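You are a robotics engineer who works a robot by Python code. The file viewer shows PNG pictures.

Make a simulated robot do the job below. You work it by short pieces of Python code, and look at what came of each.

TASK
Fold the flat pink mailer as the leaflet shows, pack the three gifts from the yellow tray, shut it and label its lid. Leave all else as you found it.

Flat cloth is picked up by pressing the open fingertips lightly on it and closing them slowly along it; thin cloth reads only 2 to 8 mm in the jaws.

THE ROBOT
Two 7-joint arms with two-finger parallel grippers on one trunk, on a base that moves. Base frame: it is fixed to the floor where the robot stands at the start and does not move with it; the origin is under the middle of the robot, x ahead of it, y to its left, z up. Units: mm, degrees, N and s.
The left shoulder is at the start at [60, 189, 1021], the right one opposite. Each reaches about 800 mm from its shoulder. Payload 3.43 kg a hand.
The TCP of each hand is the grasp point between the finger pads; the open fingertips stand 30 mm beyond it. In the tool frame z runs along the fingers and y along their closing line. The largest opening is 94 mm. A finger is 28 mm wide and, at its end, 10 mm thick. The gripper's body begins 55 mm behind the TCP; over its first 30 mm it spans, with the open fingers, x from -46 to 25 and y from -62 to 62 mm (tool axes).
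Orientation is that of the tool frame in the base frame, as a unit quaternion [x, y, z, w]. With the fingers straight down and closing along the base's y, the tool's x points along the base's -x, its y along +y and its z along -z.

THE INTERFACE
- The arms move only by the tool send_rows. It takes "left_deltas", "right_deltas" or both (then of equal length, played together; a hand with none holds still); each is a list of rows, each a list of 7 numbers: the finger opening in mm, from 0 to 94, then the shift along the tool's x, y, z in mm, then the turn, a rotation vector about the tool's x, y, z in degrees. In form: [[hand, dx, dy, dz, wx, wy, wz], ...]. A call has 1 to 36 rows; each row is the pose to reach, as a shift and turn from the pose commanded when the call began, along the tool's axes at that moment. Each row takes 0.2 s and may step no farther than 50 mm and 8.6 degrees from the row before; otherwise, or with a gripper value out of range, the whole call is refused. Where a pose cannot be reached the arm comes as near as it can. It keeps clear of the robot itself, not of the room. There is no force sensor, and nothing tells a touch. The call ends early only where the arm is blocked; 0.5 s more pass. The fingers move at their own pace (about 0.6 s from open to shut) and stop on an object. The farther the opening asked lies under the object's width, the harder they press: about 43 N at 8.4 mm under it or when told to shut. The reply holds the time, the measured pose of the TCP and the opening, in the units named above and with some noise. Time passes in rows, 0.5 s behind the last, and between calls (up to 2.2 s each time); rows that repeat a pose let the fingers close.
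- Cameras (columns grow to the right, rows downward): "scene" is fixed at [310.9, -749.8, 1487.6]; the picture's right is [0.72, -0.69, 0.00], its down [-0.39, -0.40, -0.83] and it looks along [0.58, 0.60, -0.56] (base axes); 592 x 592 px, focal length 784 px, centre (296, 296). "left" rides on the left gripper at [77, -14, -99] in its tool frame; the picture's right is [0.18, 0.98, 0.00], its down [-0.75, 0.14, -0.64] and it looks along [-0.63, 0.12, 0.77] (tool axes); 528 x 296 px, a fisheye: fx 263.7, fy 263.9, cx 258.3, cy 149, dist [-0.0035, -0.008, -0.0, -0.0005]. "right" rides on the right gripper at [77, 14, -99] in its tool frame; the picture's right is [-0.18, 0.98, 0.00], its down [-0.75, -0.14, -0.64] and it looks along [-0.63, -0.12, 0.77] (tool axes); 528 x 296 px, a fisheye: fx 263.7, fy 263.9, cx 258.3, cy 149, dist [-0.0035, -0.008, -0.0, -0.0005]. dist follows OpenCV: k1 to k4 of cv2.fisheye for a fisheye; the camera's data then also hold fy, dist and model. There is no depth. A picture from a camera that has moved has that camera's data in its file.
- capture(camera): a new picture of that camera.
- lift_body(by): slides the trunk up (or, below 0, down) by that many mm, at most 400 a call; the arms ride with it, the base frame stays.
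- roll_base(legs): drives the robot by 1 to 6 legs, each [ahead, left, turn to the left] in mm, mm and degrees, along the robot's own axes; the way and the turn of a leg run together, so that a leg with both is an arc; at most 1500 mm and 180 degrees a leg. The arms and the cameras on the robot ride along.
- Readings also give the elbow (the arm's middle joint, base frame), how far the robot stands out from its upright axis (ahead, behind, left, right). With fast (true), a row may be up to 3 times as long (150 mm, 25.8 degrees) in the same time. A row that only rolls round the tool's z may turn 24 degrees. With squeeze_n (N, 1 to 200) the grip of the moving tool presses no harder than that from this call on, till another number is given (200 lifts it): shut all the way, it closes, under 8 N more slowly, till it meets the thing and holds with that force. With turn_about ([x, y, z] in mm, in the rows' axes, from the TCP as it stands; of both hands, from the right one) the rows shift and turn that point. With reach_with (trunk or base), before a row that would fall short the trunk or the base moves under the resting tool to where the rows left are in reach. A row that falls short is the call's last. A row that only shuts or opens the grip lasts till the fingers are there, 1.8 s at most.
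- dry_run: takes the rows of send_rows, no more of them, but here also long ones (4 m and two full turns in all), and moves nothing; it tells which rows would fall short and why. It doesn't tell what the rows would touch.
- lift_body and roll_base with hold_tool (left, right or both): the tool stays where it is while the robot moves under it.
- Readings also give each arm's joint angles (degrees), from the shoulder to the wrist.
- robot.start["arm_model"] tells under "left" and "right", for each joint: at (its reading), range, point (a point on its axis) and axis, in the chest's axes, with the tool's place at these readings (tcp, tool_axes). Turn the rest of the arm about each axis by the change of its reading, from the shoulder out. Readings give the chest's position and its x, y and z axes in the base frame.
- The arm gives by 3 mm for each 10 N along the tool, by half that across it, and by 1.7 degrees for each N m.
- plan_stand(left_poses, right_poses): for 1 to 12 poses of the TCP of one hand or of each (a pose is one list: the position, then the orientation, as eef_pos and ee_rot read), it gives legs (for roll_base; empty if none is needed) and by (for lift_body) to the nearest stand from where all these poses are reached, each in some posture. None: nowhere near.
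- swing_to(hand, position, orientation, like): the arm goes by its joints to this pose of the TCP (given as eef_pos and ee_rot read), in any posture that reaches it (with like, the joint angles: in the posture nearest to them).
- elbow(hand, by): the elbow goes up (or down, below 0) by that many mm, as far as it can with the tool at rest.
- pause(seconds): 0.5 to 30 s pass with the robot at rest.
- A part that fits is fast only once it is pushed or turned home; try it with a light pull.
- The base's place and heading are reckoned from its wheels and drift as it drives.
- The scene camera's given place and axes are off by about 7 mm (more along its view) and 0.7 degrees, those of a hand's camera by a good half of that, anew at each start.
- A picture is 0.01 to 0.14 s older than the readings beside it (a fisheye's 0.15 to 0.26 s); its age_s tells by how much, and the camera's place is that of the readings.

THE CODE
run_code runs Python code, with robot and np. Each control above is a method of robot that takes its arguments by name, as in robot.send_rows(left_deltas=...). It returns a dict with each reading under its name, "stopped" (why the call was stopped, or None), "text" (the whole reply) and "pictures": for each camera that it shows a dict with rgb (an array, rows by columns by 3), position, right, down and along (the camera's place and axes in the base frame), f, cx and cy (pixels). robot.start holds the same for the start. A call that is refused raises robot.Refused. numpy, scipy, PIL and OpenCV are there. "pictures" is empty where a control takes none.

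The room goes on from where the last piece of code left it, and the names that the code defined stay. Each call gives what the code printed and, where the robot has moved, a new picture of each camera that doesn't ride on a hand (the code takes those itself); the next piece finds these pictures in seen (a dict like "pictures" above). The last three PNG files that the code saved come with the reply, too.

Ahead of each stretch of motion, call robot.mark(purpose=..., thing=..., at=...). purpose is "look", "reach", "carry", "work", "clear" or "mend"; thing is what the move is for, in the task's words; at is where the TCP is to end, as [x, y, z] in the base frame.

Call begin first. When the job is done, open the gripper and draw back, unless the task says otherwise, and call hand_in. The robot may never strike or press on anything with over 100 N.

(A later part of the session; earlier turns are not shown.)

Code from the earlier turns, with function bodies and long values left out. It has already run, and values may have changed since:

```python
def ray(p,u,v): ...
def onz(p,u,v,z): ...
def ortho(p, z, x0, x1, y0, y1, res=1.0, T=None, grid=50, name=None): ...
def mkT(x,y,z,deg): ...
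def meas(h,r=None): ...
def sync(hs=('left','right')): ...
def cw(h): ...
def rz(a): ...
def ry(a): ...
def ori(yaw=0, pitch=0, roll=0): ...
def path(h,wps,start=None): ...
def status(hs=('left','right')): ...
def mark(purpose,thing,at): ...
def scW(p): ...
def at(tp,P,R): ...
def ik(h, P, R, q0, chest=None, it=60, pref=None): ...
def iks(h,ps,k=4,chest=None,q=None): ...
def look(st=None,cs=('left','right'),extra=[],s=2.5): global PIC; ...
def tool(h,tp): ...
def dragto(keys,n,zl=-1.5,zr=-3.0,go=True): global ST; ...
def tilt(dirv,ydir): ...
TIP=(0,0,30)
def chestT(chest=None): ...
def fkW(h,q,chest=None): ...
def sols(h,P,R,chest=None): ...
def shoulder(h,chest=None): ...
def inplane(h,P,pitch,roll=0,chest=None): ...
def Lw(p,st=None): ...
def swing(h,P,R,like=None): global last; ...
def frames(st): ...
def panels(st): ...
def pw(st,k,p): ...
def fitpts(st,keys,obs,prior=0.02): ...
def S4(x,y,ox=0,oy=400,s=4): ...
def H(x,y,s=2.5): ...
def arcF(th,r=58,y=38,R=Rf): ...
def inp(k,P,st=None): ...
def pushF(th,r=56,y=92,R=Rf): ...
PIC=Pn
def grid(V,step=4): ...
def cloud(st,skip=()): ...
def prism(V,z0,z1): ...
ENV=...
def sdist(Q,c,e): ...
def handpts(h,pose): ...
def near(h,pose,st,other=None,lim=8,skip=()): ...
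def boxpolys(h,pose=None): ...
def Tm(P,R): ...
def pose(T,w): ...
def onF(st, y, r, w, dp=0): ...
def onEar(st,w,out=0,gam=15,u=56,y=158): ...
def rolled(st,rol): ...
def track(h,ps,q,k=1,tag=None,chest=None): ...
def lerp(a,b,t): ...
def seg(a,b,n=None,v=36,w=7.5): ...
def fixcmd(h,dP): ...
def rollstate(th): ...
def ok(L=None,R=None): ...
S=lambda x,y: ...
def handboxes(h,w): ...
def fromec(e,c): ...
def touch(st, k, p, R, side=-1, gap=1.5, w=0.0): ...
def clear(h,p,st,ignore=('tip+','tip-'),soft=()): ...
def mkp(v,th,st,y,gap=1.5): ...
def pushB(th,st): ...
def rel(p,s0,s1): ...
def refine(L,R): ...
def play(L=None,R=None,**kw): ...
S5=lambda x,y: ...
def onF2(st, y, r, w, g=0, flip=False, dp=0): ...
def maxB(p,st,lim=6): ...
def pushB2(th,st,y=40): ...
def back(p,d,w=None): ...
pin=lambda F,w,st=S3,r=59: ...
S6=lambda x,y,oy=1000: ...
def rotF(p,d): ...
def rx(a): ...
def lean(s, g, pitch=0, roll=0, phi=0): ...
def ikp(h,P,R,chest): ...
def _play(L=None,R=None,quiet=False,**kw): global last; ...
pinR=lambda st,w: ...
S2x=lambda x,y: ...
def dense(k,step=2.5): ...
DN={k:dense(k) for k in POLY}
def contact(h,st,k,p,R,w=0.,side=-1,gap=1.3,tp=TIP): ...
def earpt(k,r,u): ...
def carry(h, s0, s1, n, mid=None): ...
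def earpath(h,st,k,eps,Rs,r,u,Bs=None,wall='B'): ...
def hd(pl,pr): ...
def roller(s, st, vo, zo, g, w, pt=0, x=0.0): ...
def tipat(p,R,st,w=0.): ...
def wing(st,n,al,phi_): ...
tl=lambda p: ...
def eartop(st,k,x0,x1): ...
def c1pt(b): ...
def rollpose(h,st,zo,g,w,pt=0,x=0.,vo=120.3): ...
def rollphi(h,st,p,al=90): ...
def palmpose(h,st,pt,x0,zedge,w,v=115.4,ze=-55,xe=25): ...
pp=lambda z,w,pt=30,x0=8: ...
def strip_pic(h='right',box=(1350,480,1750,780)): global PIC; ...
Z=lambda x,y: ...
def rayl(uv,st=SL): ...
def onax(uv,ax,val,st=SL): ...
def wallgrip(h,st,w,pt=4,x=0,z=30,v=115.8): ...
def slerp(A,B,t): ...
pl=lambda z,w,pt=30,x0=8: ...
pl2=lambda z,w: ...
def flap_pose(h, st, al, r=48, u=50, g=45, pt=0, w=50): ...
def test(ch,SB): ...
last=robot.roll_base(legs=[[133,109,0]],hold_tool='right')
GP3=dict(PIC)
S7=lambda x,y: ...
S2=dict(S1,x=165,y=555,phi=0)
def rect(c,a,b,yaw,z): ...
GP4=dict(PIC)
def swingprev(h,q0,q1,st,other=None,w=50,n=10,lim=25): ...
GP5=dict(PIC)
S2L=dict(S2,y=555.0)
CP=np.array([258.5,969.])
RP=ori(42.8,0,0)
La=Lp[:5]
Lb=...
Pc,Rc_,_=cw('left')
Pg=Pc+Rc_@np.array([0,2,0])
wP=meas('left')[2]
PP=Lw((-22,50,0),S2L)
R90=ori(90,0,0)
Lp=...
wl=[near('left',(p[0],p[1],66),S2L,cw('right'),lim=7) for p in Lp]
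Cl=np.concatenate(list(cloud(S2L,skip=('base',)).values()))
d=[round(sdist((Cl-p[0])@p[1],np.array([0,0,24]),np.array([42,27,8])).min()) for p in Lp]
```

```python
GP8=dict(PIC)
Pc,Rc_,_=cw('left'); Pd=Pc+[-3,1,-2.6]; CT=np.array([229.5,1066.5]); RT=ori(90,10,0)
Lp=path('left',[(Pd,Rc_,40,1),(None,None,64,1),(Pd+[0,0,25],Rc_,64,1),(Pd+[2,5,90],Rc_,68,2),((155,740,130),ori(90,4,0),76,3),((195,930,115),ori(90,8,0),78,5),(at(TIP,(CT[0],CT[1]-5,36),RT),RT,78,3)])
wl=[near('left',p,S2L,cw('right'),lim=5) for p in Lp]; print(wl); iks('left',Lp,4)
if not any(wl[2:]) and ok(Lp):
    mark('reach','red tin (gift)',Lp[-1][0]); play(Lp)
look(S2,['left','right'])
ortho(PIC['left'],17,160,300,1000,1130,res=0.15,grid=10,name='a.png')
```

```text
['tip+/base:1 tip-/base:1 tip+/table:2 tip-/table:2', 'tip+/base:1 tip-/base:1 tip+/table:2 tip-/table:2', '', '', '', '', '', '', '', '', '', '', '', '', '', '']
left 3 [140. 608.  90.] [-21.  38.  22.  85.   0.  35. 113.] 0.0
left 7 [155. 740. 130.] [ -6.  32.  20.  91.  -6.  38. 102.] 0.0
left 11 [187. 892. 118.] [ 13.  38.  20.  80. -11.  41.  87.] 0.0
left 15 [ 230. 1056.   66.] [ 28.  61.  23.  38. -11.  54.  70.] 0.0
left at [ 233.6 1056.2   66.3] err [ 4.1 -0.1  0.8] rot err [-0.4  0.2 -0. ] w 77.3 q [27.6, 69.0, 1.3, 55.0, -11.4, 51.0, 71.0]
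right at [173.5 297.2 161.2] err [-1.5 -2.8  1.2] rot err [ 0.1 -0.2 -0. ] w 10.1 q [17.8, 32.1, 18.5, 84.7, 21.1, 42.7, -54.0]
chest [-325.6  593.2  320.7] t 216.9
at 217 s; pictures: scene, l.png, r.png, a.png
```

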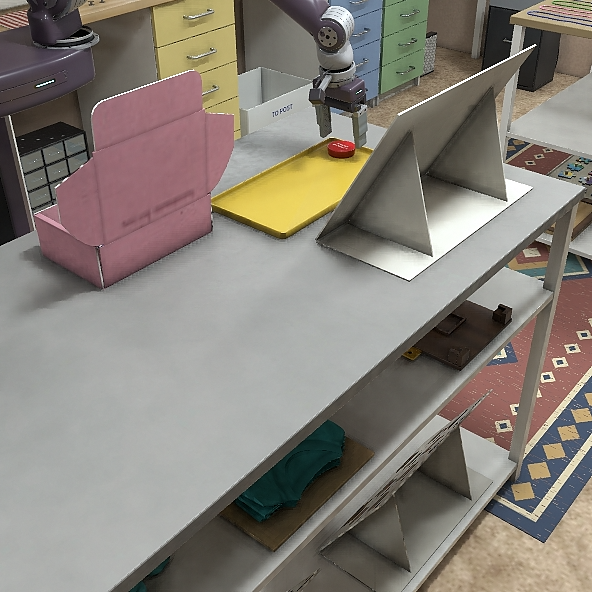

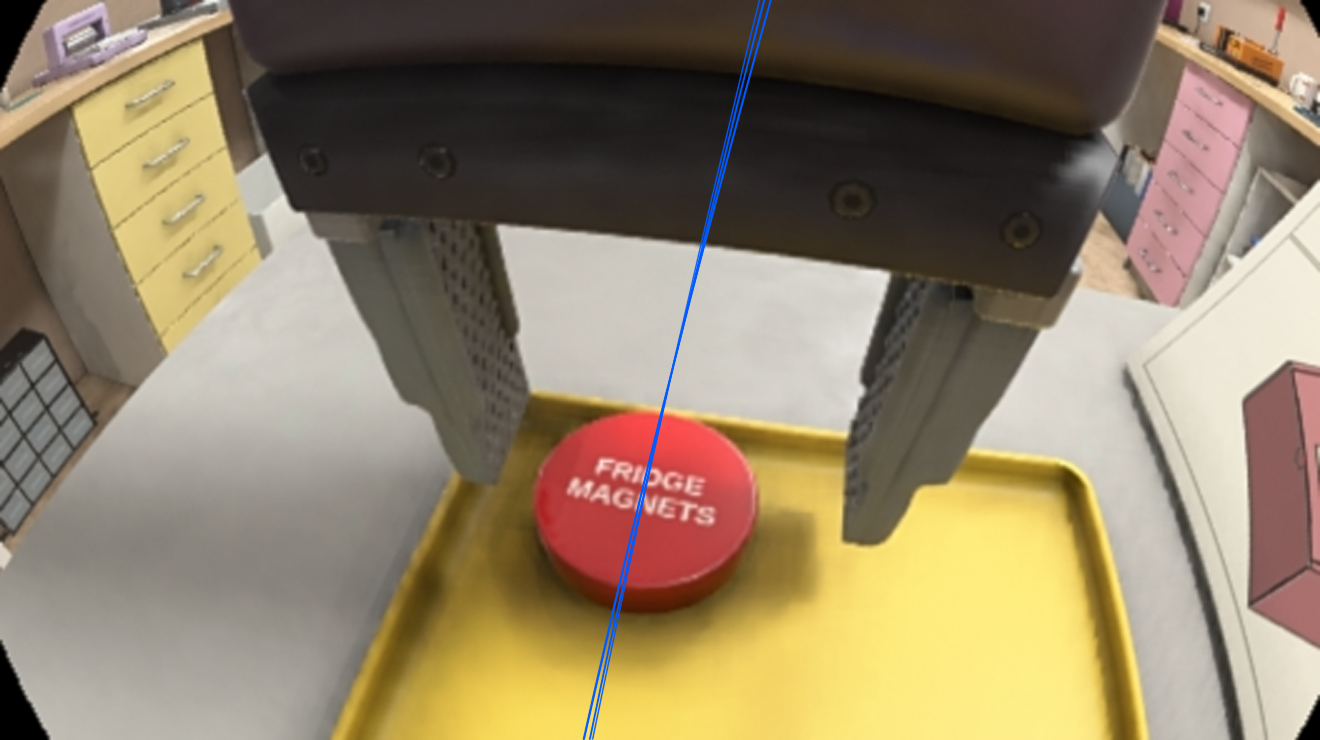

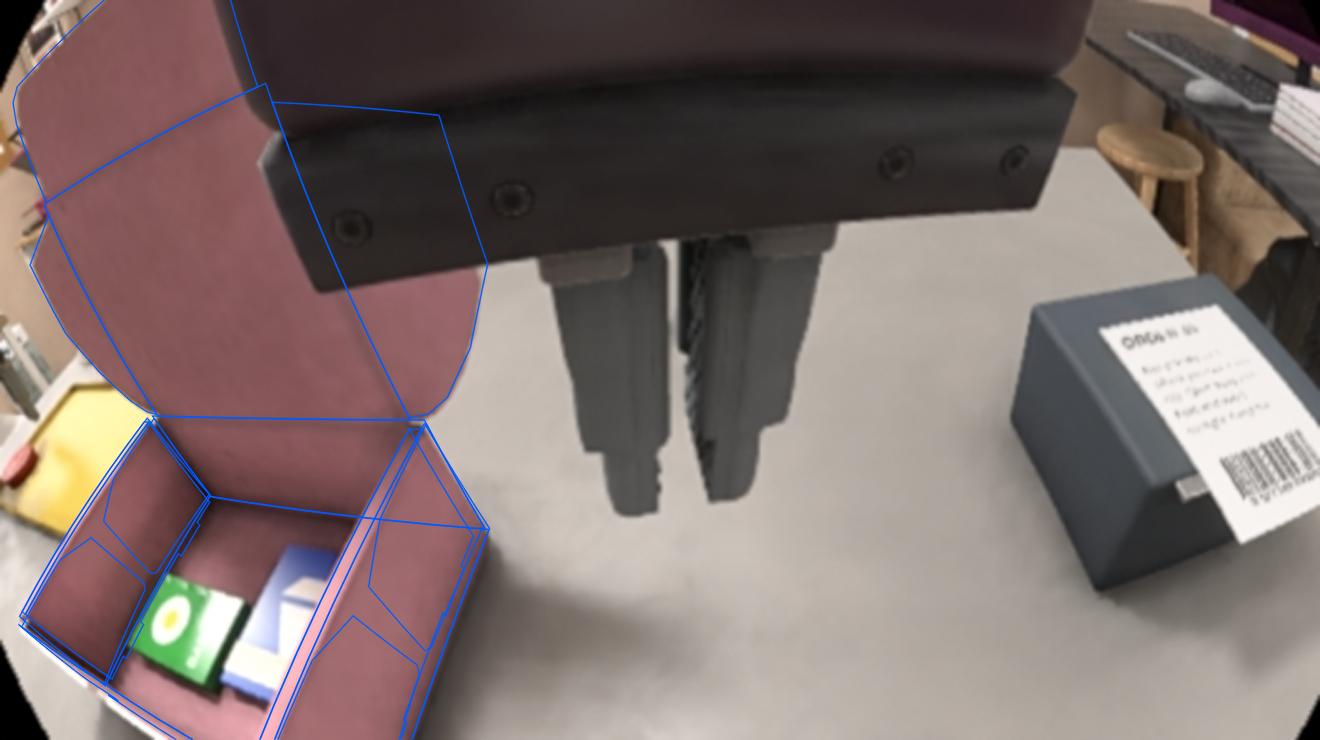

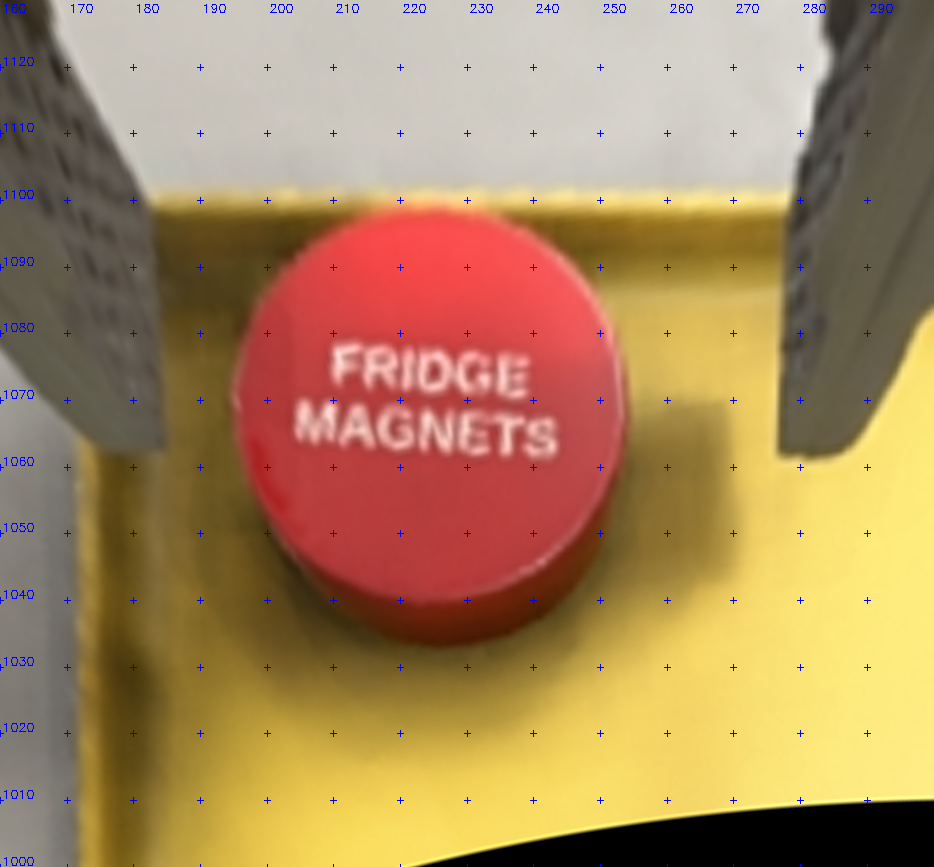

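```python
GP9=dict(PIC)
Pc,Rc_,_=cw('left'); Pg=Pc+[-9,5.6,-29.3]
Lp=path('left',[(Pc+[-9,4,-10],Rc_,71,1),(Pg+[0,0,6],Rc_,71,1),(Pg,Rc_,71,1),(None,None,45,1)])
mark('reach','red tin (gift)',Pg); play(Lp,squeeze_n=20); wT=meas('left')[2]; print('width',wT)
look(S2,['left'])
T=mkT(S2L['x'],S2L['y'],0,0)
ortho(GP8['left'],3,-90,90,-20,135,res=0.2,T=T,grid=10,name='a.png')
```

```text
left at [ 221.5 1060.2   35.4] err [ 1.  -1.7 -0.8] rot err [-0.  -0.  -0.1] w 56.0 q [28.5, 70.0, 3.5, 56.3, -12.3, 46.2, 71.4]
right at [173.8 297.6 161.2] err [-1.2 -2.4  1.2] rot err [ 0.1 -0.2 -0. ] w 10.1 q [17.8, 32.2, 18.5, 84.7, 21.1, 42.8, -54.0]
chest [-325.6  593.7  320.7] t 220.1
width 56.0
at 220 s; pictures: scene, l.png, a.png
```

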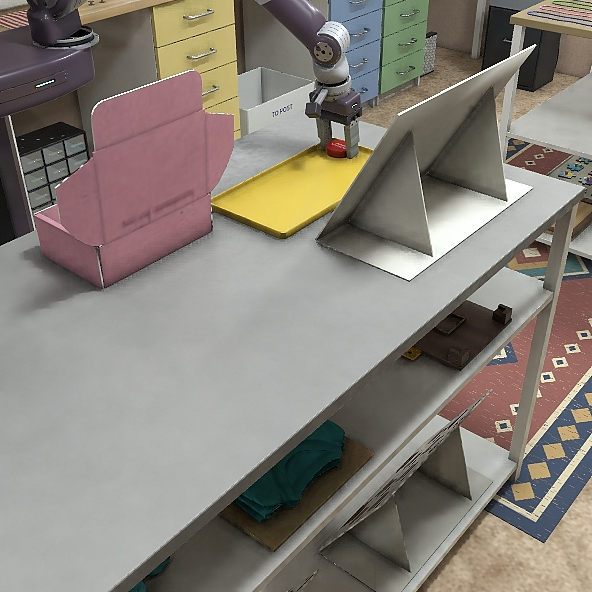

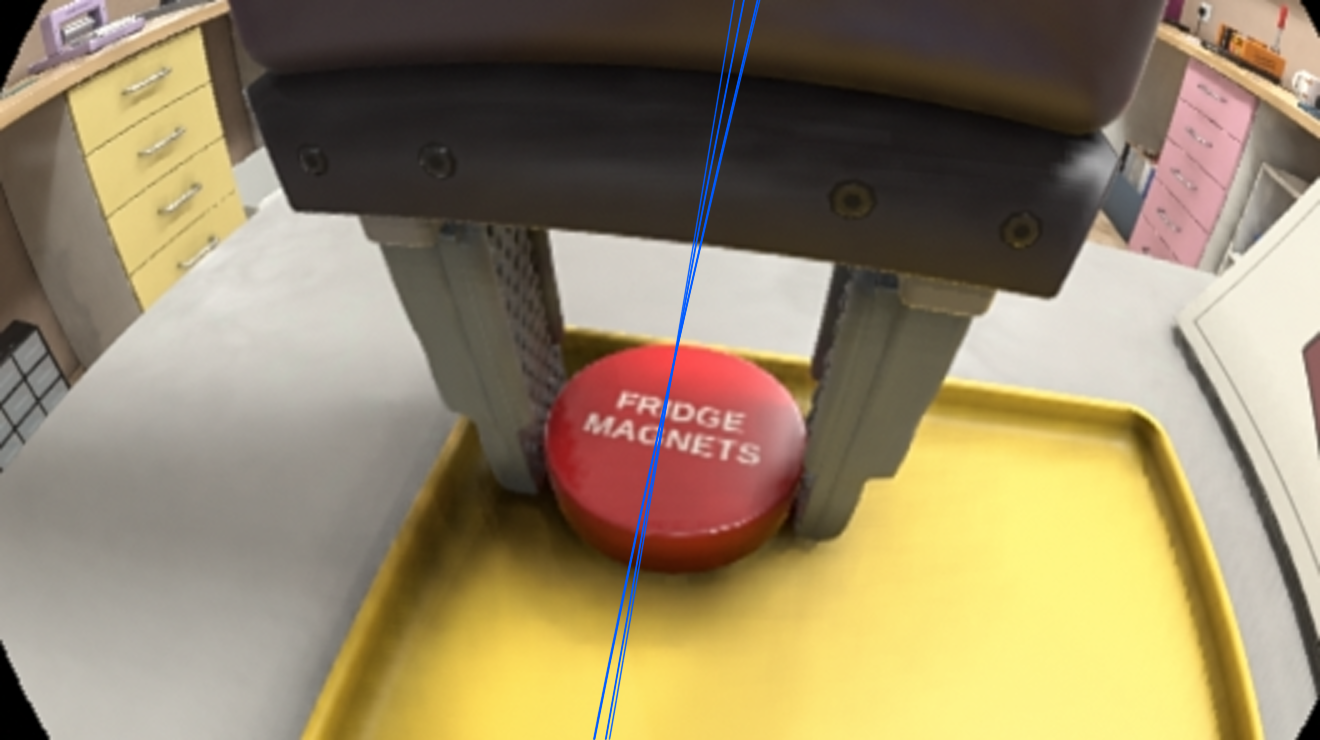

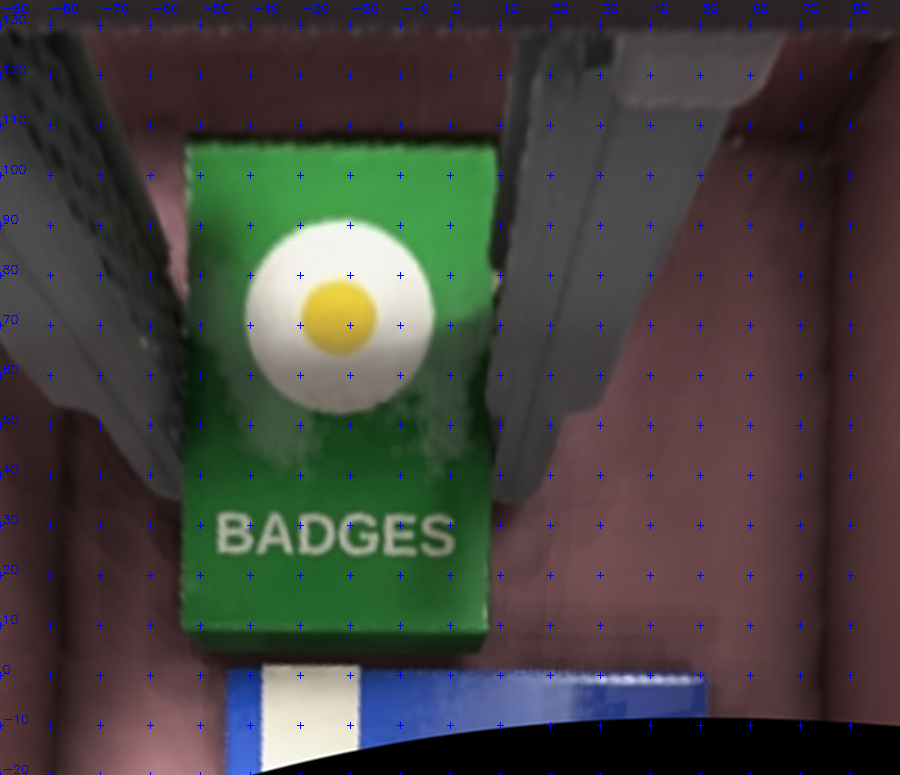

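```python
Pc,Rc_,_=cw('left'); RT0=ori(0,10,0); PT=at(TIP,Lw((40,53,6.2),S2L),RT0)
Lp=path('left',[(Pc+[0,-4,24],Rc_,45,1),((205,960,105),ori(72,10,0),45,3),((160,800,135),ori(38,10,0),45,5),((160,690,138),ori(14,10,0),45,3),((PT[0]-12,PT[1]+6,128),RT0,45,3),(PT+[-2,0,45],RT0,45,2),(PT+[0,0,7],RT0,45,1),(PT,RT0,45,1)])
wl=[near('left',(p[0],p[1],68),S2L,cw('right'),lim=7) for p in Lp]; print(wl)
Cl=np.concatenate(list(cloud(S2L,skip=('base',)).values()))
def tind(p):
    c=p[0]+p[1]@np.array([0,0,30.])+[0,0,6]; d=np.c_[np.linalg.norm(Cl[:,:2]-c[:2],axis=1)-29,np.abs(Cl[:,2]-c[2])-10]; return round(np.linalg.norm(np.maximum(d,0),axis=1).min())
d=[tind(p) for p in Lp]; print(d)
if min(d)>7 and not any(wl[1:-1]) and ok(Lp):
    mark('carry','red tin (gift)',Lp[-1][0]); play(Lp)
look(S2L,['left','right'])
```

```text
['tip-/gifts:2', '', '', '', '', '', '', '', '', '', '', '', '', '', '', '', '', '', 'tip+/base:2 tip-/base:2 tip+/table:3 tip-/table:3']
[322, 287, 252, 217, 187, 159, 132, 108, 89, 68, 37, 27, 23, 20, 27, 20, 14, 10, 10]
left at [199.2 603.8  35. ] err [-0.1 -4.2 -0.7] rot err [-0.1  0.2 -0.1] w 56.0 q [-20.6, 51.6, 16.1, 79.9, -9.3, 23.3, 30.6]
right at [174.6 296.5 160.7] err [-0.4 -3.5  0.7] rot err [ 0.2 -0.3 -0. ] w 10.1 q [17.8, 32.2, 18.5, 84.6, 21.1, 42.8, -53.9]
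chest [-326.3  593.2  320.4] t 224.9
at 225 s; pictures: scene, l.png, r.png
```

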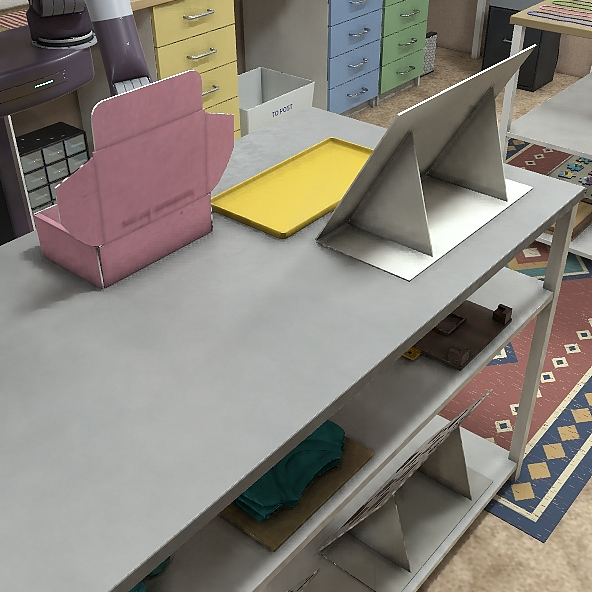

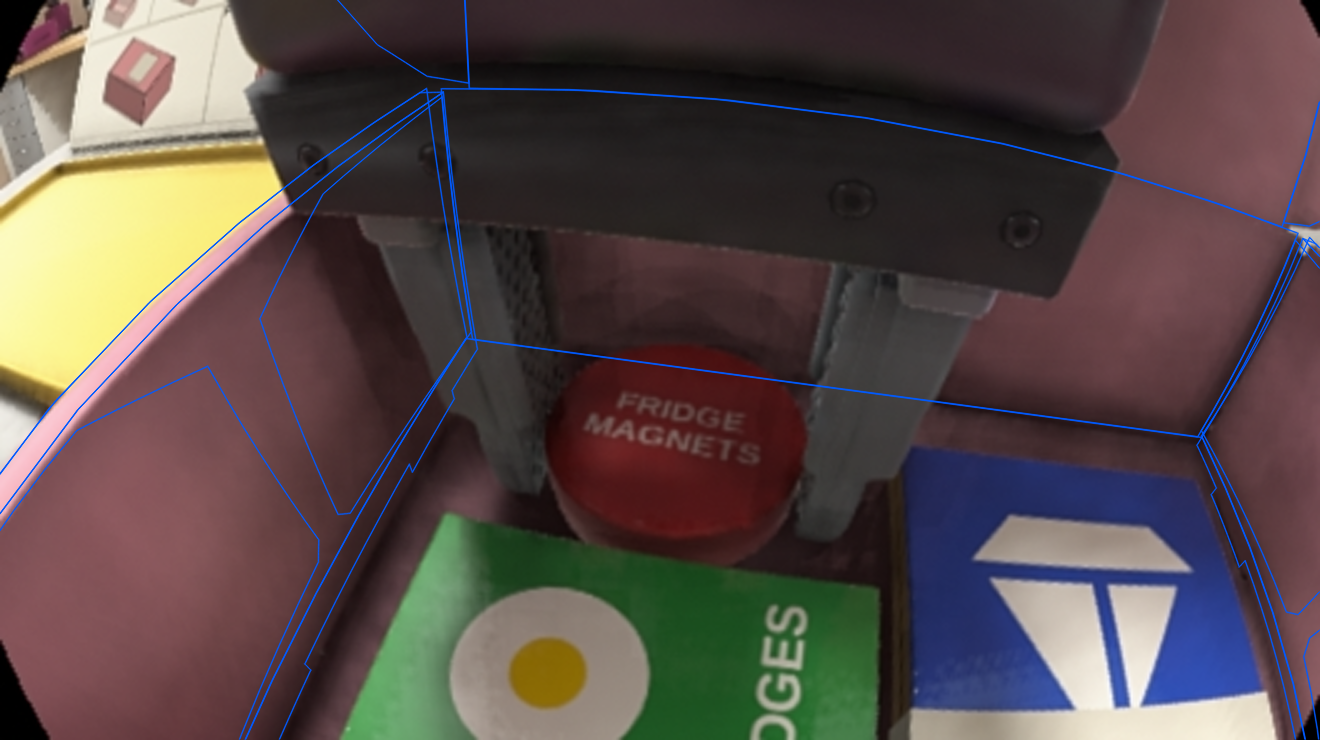

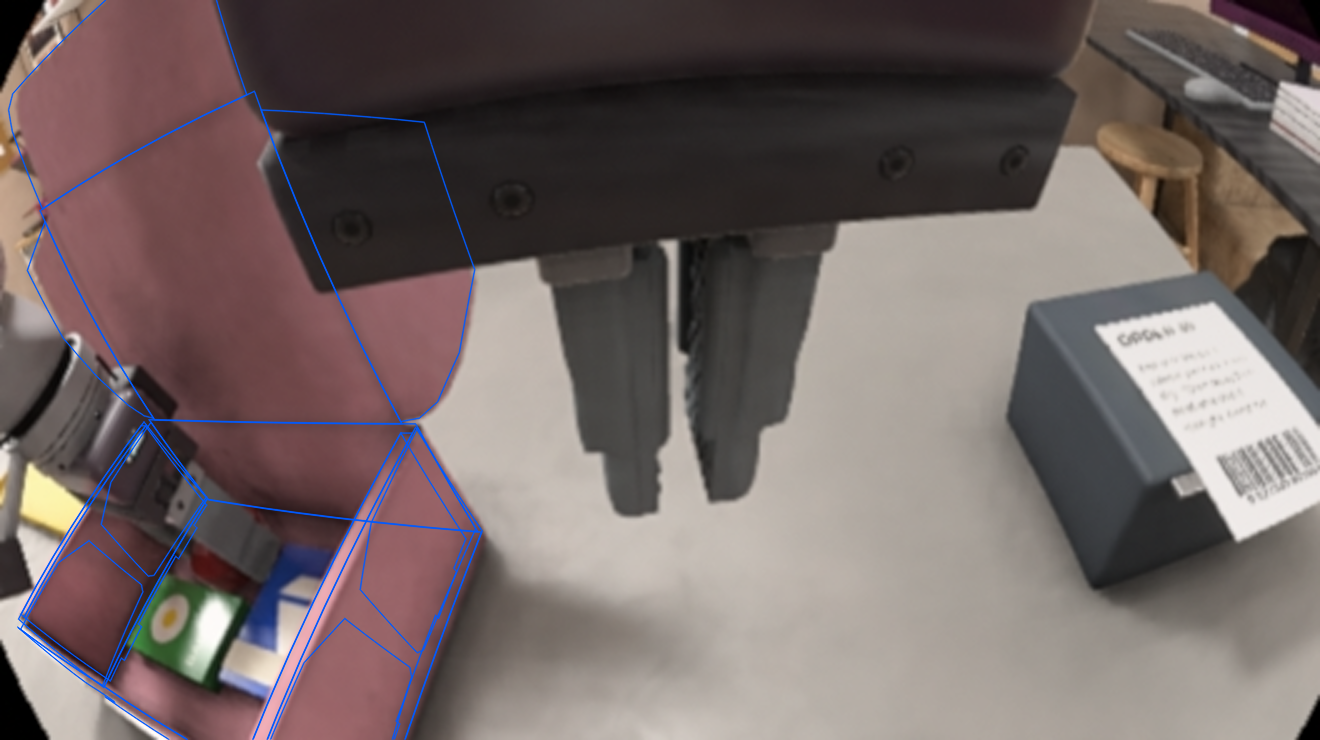

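```python
GP10=dict(PIC)
ENV.pop('gifts',None)
a=onz(PIC['scene'],*S2x(637,481),0); print('leaflet foot',a)
o,d=ray(PIC['scene'],*S2x(800,228)); t=(a[1]-o[1])/d[1]; top=o+d*t; print('top',top)
ENV['leaflet']=np.array([[a[0]+(top[0]-a[0])*u,y,top[2]*u] for u in np.linspace(0,1,30) for y in np.arange(a[1],1200,10)])
S3=dict(S2L,B=87,lid=-1)
def corner_pinch(h,st,w,g=50,u=128,v=85):
    s=1 if h=='left' else -1; R=lean(s,g,0,s*90,st['phi']); n=frames(st)['lid'][:3,2]
    R=fromec(-(R[:,2]-n*(R[:,2]@n)),R[:,0]-n*(R[:,0]@n))
    return (at(TIP,pw(st,'lid',(153.7+u,s*v,0)),R),R,w)
cp=corner_pinch('left',S3,30); print(cp[0].round(),near('left',cp,S3,lim=6))
q1,e=ik('left',cp[0],cp[1],np.array([5,40,20,60,-130,-70,50.])); print(q1.round(),e)
pre=back(cp,62); q1,e=ik('left',pre[0],pre[1],q1); print(pre[0].round(),q1.round(),e,near('left',pre,S3,lim=25))
for P,R in(((120,720,190),lean(1,5,22,15)),((100,740,200),lean(1,10,25,20)),((150,740,200),lean(1,15,20,30))):
    q0,e=ik('left',np.array(P,float),R,np.array(last['left_joint angles'])); print('start',P,q0.round(),e)
    swingprev('left',q0,q1,S3,w=40,lim=40)
```

```text
leaflet foot [408.2 765.8   0. ]
top [551.4 765.8 261.8]
[257. 663. 224.] 
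[   6.   47.   21.   51. -129.  -77.   68.] 0.0017454986892717582
[260. 711. 263.] [  11.   46.   21.   45. -131.  -85.   71.] 0.0010379333099353447 tip+/tuck:25 tip-/tuck:25
start (120, 720, 190) [ -6.  11.  20. 119.  12.   8. -17.] 0.017860579048629345
0.0 [120. 720. 190.] [ 0.4 -0.1 -0.9] 
0.1 [193. 729. 215.] [ 0.6 -0.1 -0.8] tip+/dL:32 tip-/dL:39
0.2 [256. 727. 247.] [ 0.7 -0.1 -0.7] tip-/lid:32 fin-/lid:33 tip-/tuck:34 fin-/tuck:31 tip+/dL:33 tip-/dL:4 fin-/dL:27
0.3 [304. 715. 282.] [ 0.8 -0.2 -0.5] fin-/tuck:32 body/tuck:32
0.4 [335. 696. 312.] [ 0.9 -0.4 -0.4] fin-/tuck:40 body/tuck:27
0.5 [349. 676. 334.] [ 0.8 -0.5 -0.3] body/tuck:29
0.6 [347. 658. 342.] [ 0.7 -0.7 -0.2] body/tuck:32
0.7 [333. 650. 335.] [ 0.5 -0.8 -0.3] fin-/tuck:39 body/tuck:33
0.8 [312. 654. 317.] [ 0.3 -0.9 -0.4] tip-/tuck:23 fin-/tuck:17
0.9 [287. 675. 291.] [ 0.1 -0.8 -0.5] tip-/lid:31 tip-/tuck:-3 fin-/tuck:13
1.0 [260. 711. 263.] [-0.  -0.8 -0.6] tip+/lid:34 tip-/lid:34 tip+/tuck:28 tip-/tuck:28 tip+/dL:29 tip-/dL:29
start (100, 740, 200) [  0. -12.  48. 108.  41.  13. -54.] 0.025549397793512365
0.0 [100. 740. 200.] [ 0.4 -0.2 -0.9] 
0.1 [166. 772. 224.] [ 0.6 -0.  -0.8] 
0.2 [232. 788. 260.] [ 0.8  0.  -0.7] 
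0.3 [288. 785. 302.] [ 0.9 -0.  -0.5] 
0.4 [330. 766. 342.] [ 0.9 -0.2 -0.3] 
0.5 [353. 735. 369.] [ 0.9 -0.4 -0.2] 
0.6 [356. 702. 380.] [ 0.8 -0.6 -0.1] 
0.7 [344. 677. 370.] [ 0.6 -0.8 -0.2] 
0.8 [321. 666. 342.] [ 0.4 -0.9 -0.3] fin-/tuck:39
0.9 [291. 677. 304.] [ 0.2 -0.9 -0.5] tip-/tuck:3 fin-/tuck:20
1.0 [260. 711. 263.] [-0.  -0.8 -0.6] tip+/lid:34 tip-/lid:34 tip+/tuck:28 tip-/tuck:28 tip+/dL:29 tip-/dL:29
start (150, 740, 200) [  3.   8.  30. 104.  42.  22. -66.] 0.01600590216681511
0.0 [150. 740. 200.] [ 0.3 -0.2 -0.9] 
0.1 [207. 783. 211.] [ 0.5 -0.1 -0.9] tip-/dL:39
0.2 [268. 809. 240.] [ 0.7  0.  -0.7] 
0.3 [323. 814. 279.] [ 0.8  0.  -0.6] 
0.4 [363. 798. 319.] [ 0.9 -0.1 -0.4] 
0.5 [385. 767. 350.] [ 0.9 -0.3 -0.2] 
0.6 [386. 729. 364.] [ 0.8 -0.5 -0.1] 
0.7 [369. 696. 358.] [ 0.7 -0.7 -0.2] 
0.8 [338. 678. 335.] [ 0.5 -0.8 -0.3] 
0.9 [300. 682. 300.] [ 0.2 -0.9 -0.5] tip-/tuck:11 fin-/tuck:20
1.0 [260. 711. 263.] [-0.  -0.8 -0.6] tip+/lid:34 tip-/lid:34 tip+/tuck:28 tip-/tuck:28 tip+/dL:29 tip-/dL:29
at 225 s; pictures: none, as the robot has not moved
```

```python
def mind(h,pose,st,other=None,skip=()):
    P,R,w=pose; C=cloud(st,skip); C.update({k:v[::4] for k,v in ENV.items()})
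    if other is not None: C['hand']=np.concatenate(list(handpts('left' if h=='right' else 'right',other).values()))
    Q=np.concatenate(list(C.values())); Q=Q[np.linalg.norm(Q-(P-R[:,2]*100),axis=1)<260]
    if not len(Q): return 99
    Qt=(Q-P)@R; return min(sdist(Qt,c,e).min() for c,e in handboxes(h,w).values())
def swingeval(h,q0,q1,st,other=None,w=40):
    ps=[fkW(h,q0+(q1-q0)*t) for t in np.linspace(0,1,15)]
    return round(min(mind(h,(P,R,w),st,other) for P,R in ps)),round(sum(np.linalg.norm(a[0]-b[0]) for a,b in zip(ps,ps[1:]))),round(max(P[0] for P,R in ps))
for P,R in(((120,735,190),lean(1,5,22,15)),((110,750,200),lean(1,8,20,20)),((130,760,180),lean(1,5,18,20))):
    q0,e=ik('left',np.array(P,float),R,np.array(last['left_joint angles']))
    for T_,R_ in(((240,765,275),cp[1]),((200,760,270),lean(1,40,12,80)),((200,750,265),lean(1,30,22,70)),((170,760,250),lean(1,25,30,60))):
        q1,e=ik('left',np.array(T_,float),R_,np.array([5,40,20,60,-130,-70,50.]))
        print(P,q0.round(),T_,q1.round(),round(e,1),swingeval('left',q0,q1,S3))
```

```text
(120, 735, 190) [ -4.   8.  24. 117.  17.   9. -25.] (240, 765, 275) [  17.   44.   18.   50. -133.  -89.   66.] 0.0 (16, 470, 348)
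(120, 735, 190) [ -4.   8.  24. 117.  17.   9. -25.] (200, 760, 270) [  16.   23.   20.   84. -131.  -61.   62.] 0.0 (25, 317, 279)
(120, 735, 190) [ -4.   8.  24. 117.  17.   9. -25.] (200, 750, 265) [  11.   16.   19.   96. -128.  -41.   68.] 0.0 (32, 232, 246)
(120, 735, 190) [ -4.   8.  24. 117.  17.   9. -25.] (170, 760, 250) [  11.    9.   21.  111. -110.  -28.   57.] 0.0 (49, 153, 201)
(110, 750, 200) [  1.   4.  27. 116.  30.  15. -45.] (240, 765, 275) [  17.   44.   18.   50. -133.  -89.   66.] 0.0 (35, 520, 357)
(110, 750, 200) [  1.   4.  27. 116.  30.  15. -45.] (200, 760, 270) [  16.   23.   20.   84. -131.  -61.   62.] 0.0 (40, 359, 285)
(110, 750, 200) [  1.   4.  27. 116.  30.  15. -45.] (200, 750, 265) [  11.   16.   19.   96. -128.  -41.   68.] 0.0 (48, 269, 251)
(110, 750, 200) [  1.   4.  27. 116.  30.  15. -45.] (170, 760, 250) [  11.    9.   21.  111. -110.  -28.   57.] 0.0 (58, 185, 202)
(130, 760, 180) [  1.  13.  21. 113.  19.  14. -36.] (240, 765, 275) [  17.   44.   18.   50. -133.  -89.   66.] 0.0 (33, 492, 361)
(130, 760, 180) [  1.  13.  21. 113.  19.  14. -36.] (200, 760, 270) [  16.   23.   20.   84. -131.  -61.   62.] 0.0 (39, 342, 290)
(130, 760, 180) [  1.  13.  21. 113.  19.  14. -36.] (200, 750, 265) [  11.   16.   19.   96. -128.  -41.   68.] 0.0 (38, 258, 256)
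(130, 760, 180) [  1.  13.  21. 113.  19.  14. -36.] (170, 760, 250) [  11.    9.   21.  111. -110.  -28.   57.] 0.0 (48, 179, 208)
at 225 s; pictures: none, as the robot has not moved
```

```python
Pc,Rc_,_=cw('left')
Lp=path('left',[(Pc+[0,1,0],Rc_,67,1),(None,None,None,1),(Pc+[-1,2,26],Rc_,67,1),(Pc+[-18,4,92],ori(0,11,0),55,2),((150,680,160),lean(1,2,15,10),40,2),((125,752,188),lean(1,6,19,20),34,2)])
wl=[near('left',p,S3,cw('right'),lim=6) for p in Lp]; print(wl)
if not any(wl[2:]) and ok(Lp):
    mark('clear','red tin (gift)',Lp[-1][0]); play(Lp)
TL=(np.array([200,750,265.]),lean(1,30,22,70))
qL,e=ik('left',*TL,np.array([11,16,19,96,-128,-41,68.])); print(qL.round(),e,swingeval('left',np.array(last['left_joint angles']),qL,S3))
look(S3,['scene','left','right'])
```

```text
['tip+/base:2 tip-/base:2 tip+/table:3 tip-/table:3', 'tip+/base:2 tip-/base:2 tip+/table:3 tip-/table:3', '', '', '', '', '', '', '']
left at [126.7 752.5 187.9] err [ 1.7  0.5 -0.1] rot err [-0.  -0.1 -0.3] w 35.5 q [0.4, 13.2, 19.3, 116.1, 23.9, 13.1, -40.4]
right at [175.5 296.9 161.8] err [ 0.5 -3.1  1.8] rot err [ 0.2 -0.1  0. ] w 10.1 q [17.8, 31.1, 21.6, 82.4, 21.0, 43.0, -53.8]
chest [-328.5  593.3  323.7] t 227.2
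[  11.   19.   16.   98. -127.  -41.   67.] 0.00013856125716893338 (38, 253, 253)
at 227 s; pictures: scene, s.png, l.png, r.png
```

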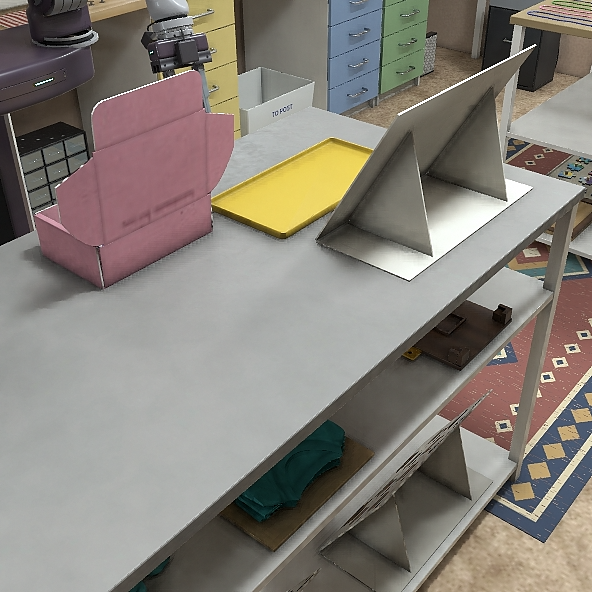

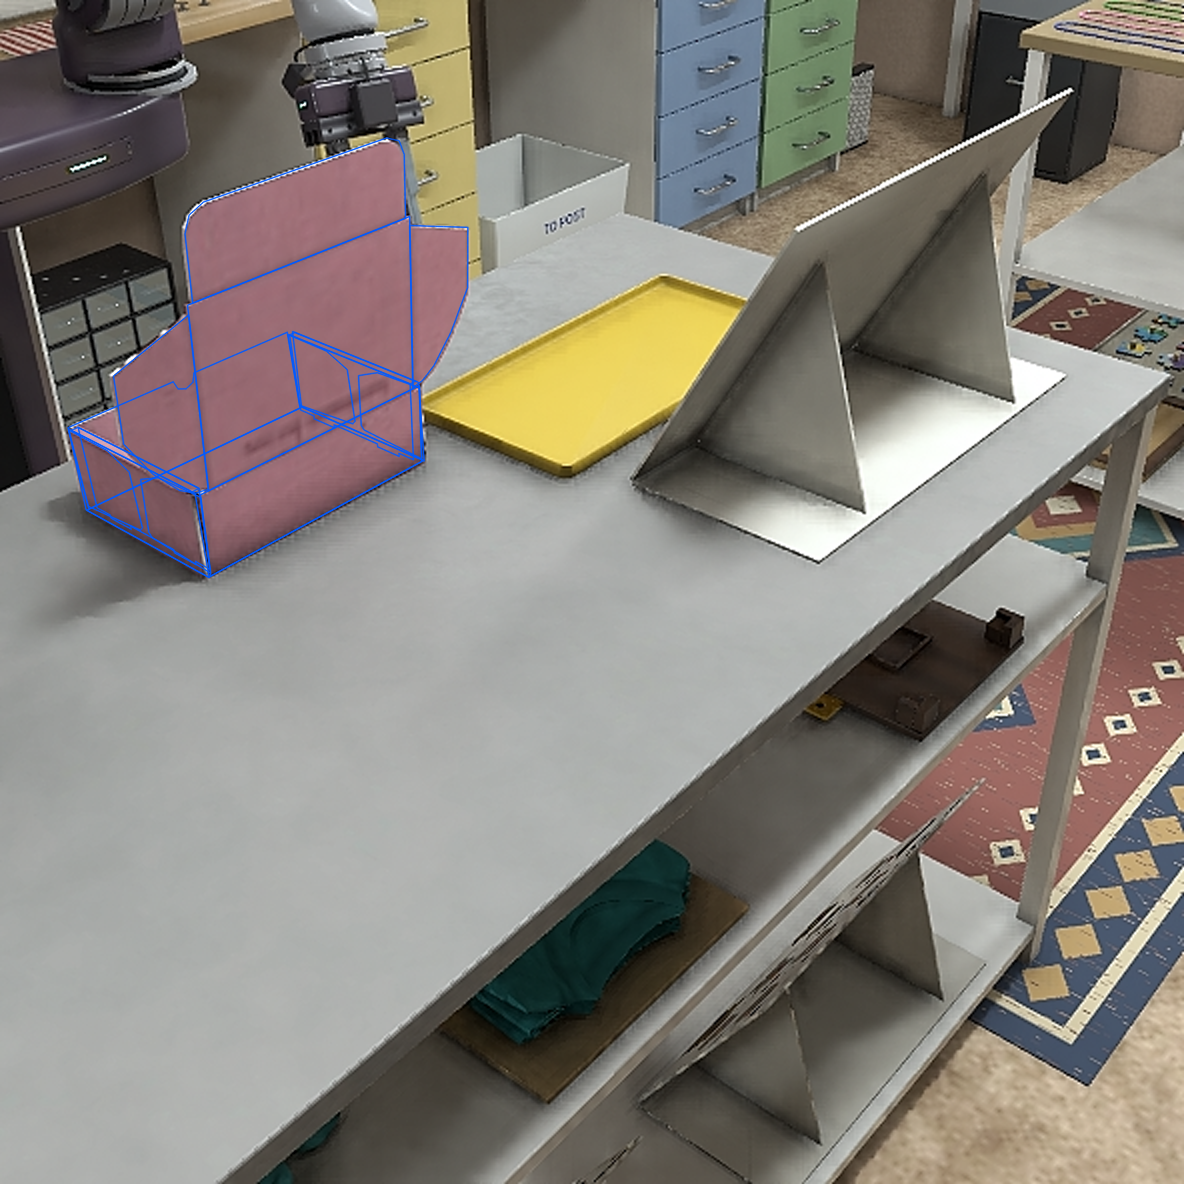

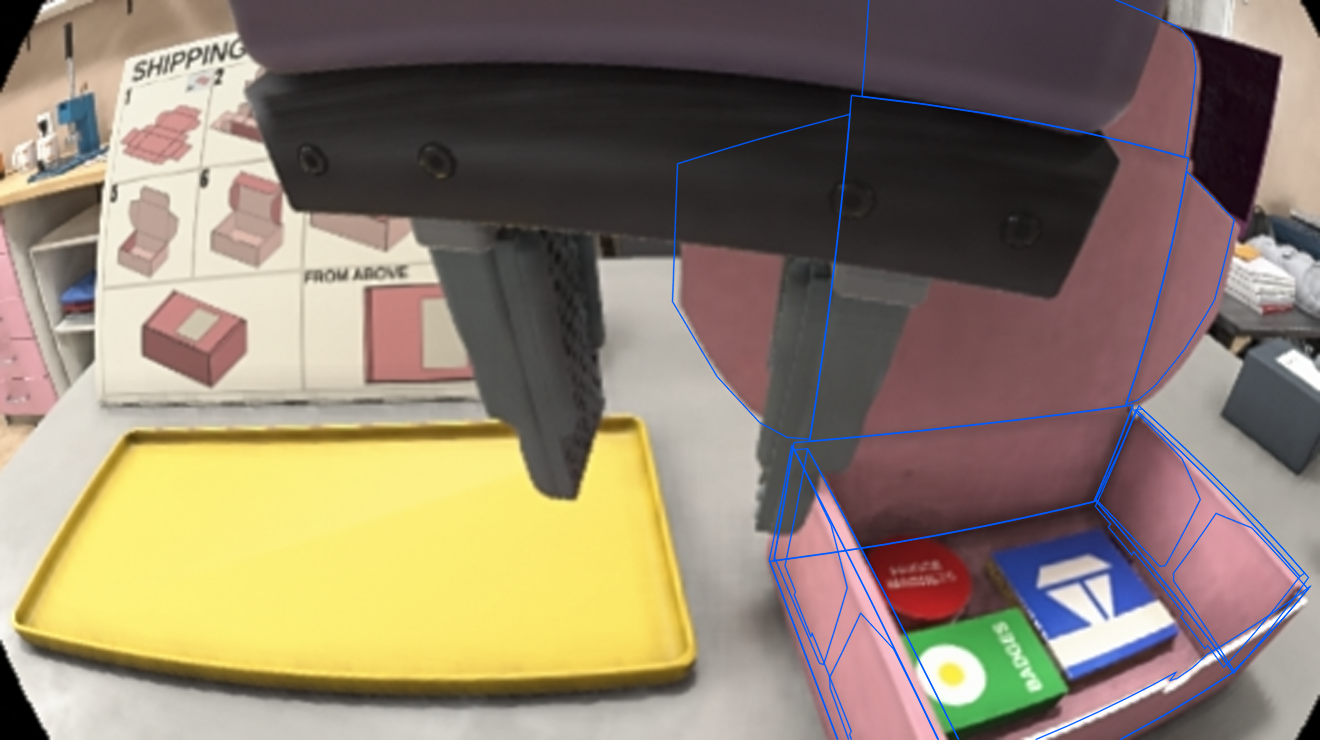

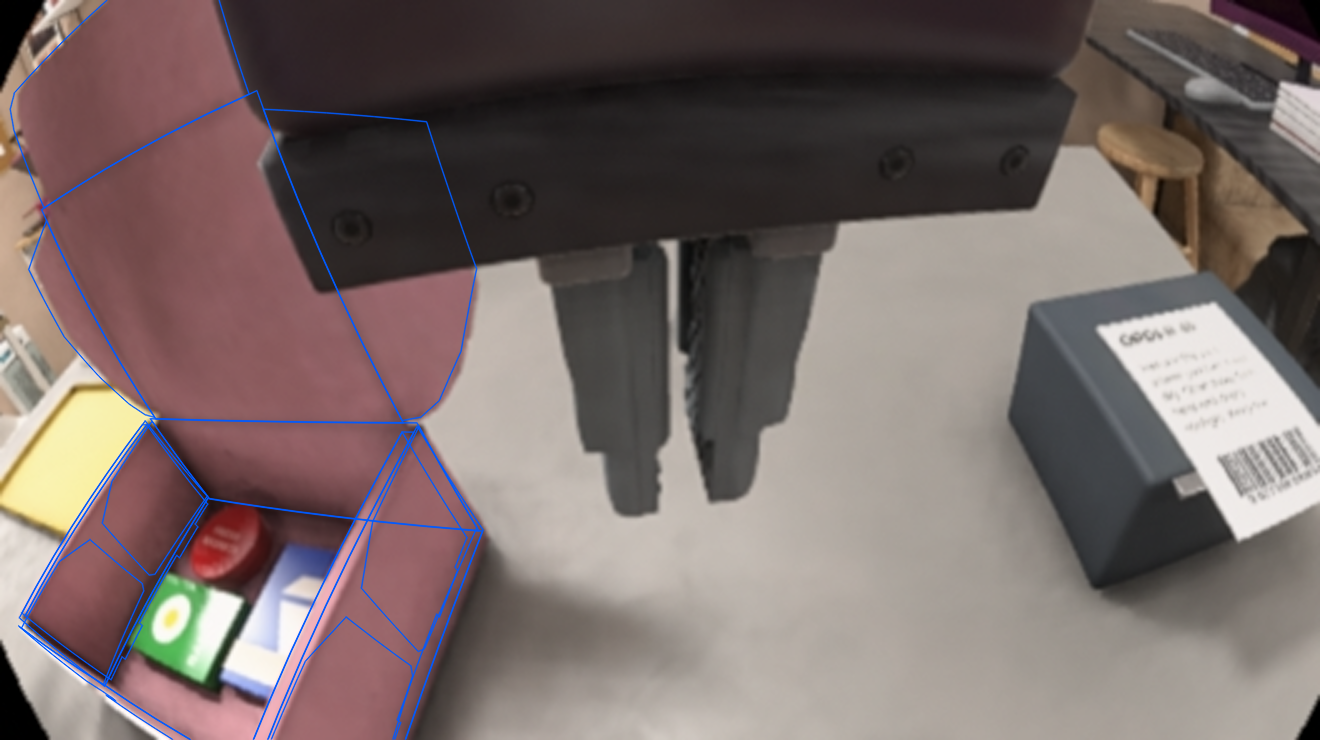

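```python
GP11=dict(PIC)
def flap_path(h,st,als,g=60,u=52,w=56,pt0=22):
    s=1 if h=='left' else -1; k='dL' if s>0 else 'dR'; out=[]; sts=[]
    lidlean=90-st['B']-st['lid']   # lid leans back by this
    for al in als:
        s_=dict(st); s_[k]=al; pt=float(np.interp(al,[0,60,125],[pt0,14,0]))
        R=rz(st['phi'])@ry(lidlean)@lean(s,g,pt,s*90,0); f=-np.sign((R.T@rz(st['phi'])[:,0])[1])
        n=frames(st)['lid'][:3,2]; r=float(np.interp(al,[0,70,110,180],[47,47,42,42]))
        ww=w
        for it in range(2):
            tp=(-14,f*(ww/2+float(np.interp(al,[60,110],[10,0]))),30)
            X=pw(s_,k,(153.7+u,s*(108.5+r)))
            if al>112: ww=min(w,float(inp('lid',X,st)[2])+1.3+1.05+3)
        T=frames(s_)[k]; nn=-T[:3,2]; Q=DN[k]@T[:3,:3].T+T[:3,3]; HB=handboxes(h,ww); d=30.; sg='+' if f>0 else '-'
        if al>112: d=1.3
        else:
            for i in range(30):
                P=X+nn*d-R@np.array(tp); Qt=(Q-P)@R; m=min(sdist(Qt,*HB[b+sg]).min() for b in('tip','fin'))-1.1; d-=m
                if m<0.05: break
        out.append((X+nn*d-R@np.array(tp),R,ww)); sts.append(s_)
    return out,sts
print(frames(S3)['lid'][:3,:3].round(2))
S3R=dict(S3,y=554.0)
als=[0,15,30,45,60,75,90,105,120,135,150,165]
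FP,FS=flap_path('right',S3R,als)
q=np.array([15,60,15,60,-130,-70,50.])
for p,s in zip(FP,FS):
    q,e=ik('right',p[0],p[1],q); print(s['dR'],p[0].round(),round(p[2]),q.round(),round(e,1),near('right',p,s,lim=6))
```

```text
[[ 0.1  0.  -1. ]
 [ 0.   1.   0. ]
 [ 1.   0.   0.1]]
0 [283. 355. 135.] 56 [  22.   62.   22.   45. -114.  -72.   46.] 0.0 tip+/dR:1 fin+/dR:6
15 [267. 357. 136.] 56 [  22.   58.   28.   44. -115.  -74.   46.] 0.0 tip+/dR:1
30 [255. 363. 136.] 56 [  22.   56.   31.   45. -116.  -75.   45.] 0.0 tip+/dR:1
45 [247. 371. 136.] 56 [  21.   54.   32.   46. -117.  -75.   45.] 0.0 tip+/dR:2
60 [241. 381. 136.] 56 [  21.   53.   32.   47. -118.  -76.   45.] 0.0 tip+/dR:2
75 [236. 393. 135.] 56 [  19.   54.   32.   46. -120.  -78.   47.] 0.0 tip+/dR:2
90 [234. 408. 135.] 56 [  18.   56.   31.   44. -121.  -80.   49.] 0.0 tip+/dR:2
105 [236. 421. 133.] 56 [  16.   58.   31.   39. -122.  -82.   52.] 0.0 tip+/dR:2
120 [234. 432. 133.] 42 [  14.   60.   31.   36. -124.  -85.   55.] 0.0 tip-/lid:4 tip+/dR:2 tip-/dR:4
135 [238. 441. 132.] 35 [  13.   61.   32.   32. -124.  -86.   57.] 0.0 tip-/lid:4 fin-/lid:4 tip+/dR:2 tip-/dR:4 fin-/dR:4
150 [242. 448. 132.] 26 [  12.   62.   33.   29. -124.  -86.   58.] 0.0 tip-/lid:4 fin-/lid:4 tip+/dR:2 tip-/dR:4 fin-/dR:4
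165 [247. 453. 132.] 16 [  12.   63.   33.   26. -123.  -87.   60.] 0.0 tip-/lid:4 fin-/lid:4 tip+/dR:2 tip-/dR:4 fin-/dR:4
at 227 s; pictures: none, as the robot has not moved
```

```python
TL=(np.array([176,788,262.]),lean(1,30,22,70))
qL,e=ik('left',*TL,np.array([11,16,19,96,-128,-41,68.])); ev=swingeval('left',np.array(last['left_joint angles']),qL,S3); print(qL.round(),e,ev)
if ev[0]>30:
    mark('reach','lid of the mailer',TL[0]); swing('left',*TL,like=qL)
    mark('reach','lid of the mailer',TL[0]+[24,-38,0])
    last=robot.roll_base(legs=[[25,-37,0]]); print(last['stopped']); sync(); status()
look(S3,['left','right'])
```

```text
[  18.   16.   16.  102. -127.  -43.   61.] 0.0007071320637809297 (54, 251, 242)
None
left at [176.4 788.9 260.8] err [ 0.4  0.9 -1.2] rot err [ 0.  -0.1 -0.1] w 33.6 q [17.6, 18.8, 10.0, 105.8, -126.6, -43.1, 60.4]
right at [175.7 296.9 161.6] err [ 0.7 -3.1  1.6] rot err [ 0.1 -0.2 -0. ] w 10.1 q [17.8, 32.5, 17.6, 85.1, 21.0, 42.9, -53.8]
chest [-326.1  593.9  319.5] t 230.3
None
left at [199.  751.6 262.8] err [0. 0. 0.] rot err [0. 0. 0.] w 33.6 q [17.7, 18.7, 9.9, 105.8, -126.8, -43.2, 60.5]
right at [198.9 259.4 162.8] err [0. 0. 0.] rot err [0. 0. 0.] w 10.1 q [17.8, 32.4, 17.6, 85.2, 21.0, 42.9, -53.9]
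chest [-304.6  554.8  318.4] t 231.8
at 232 s; pictures: scene, l.png, r.png
```

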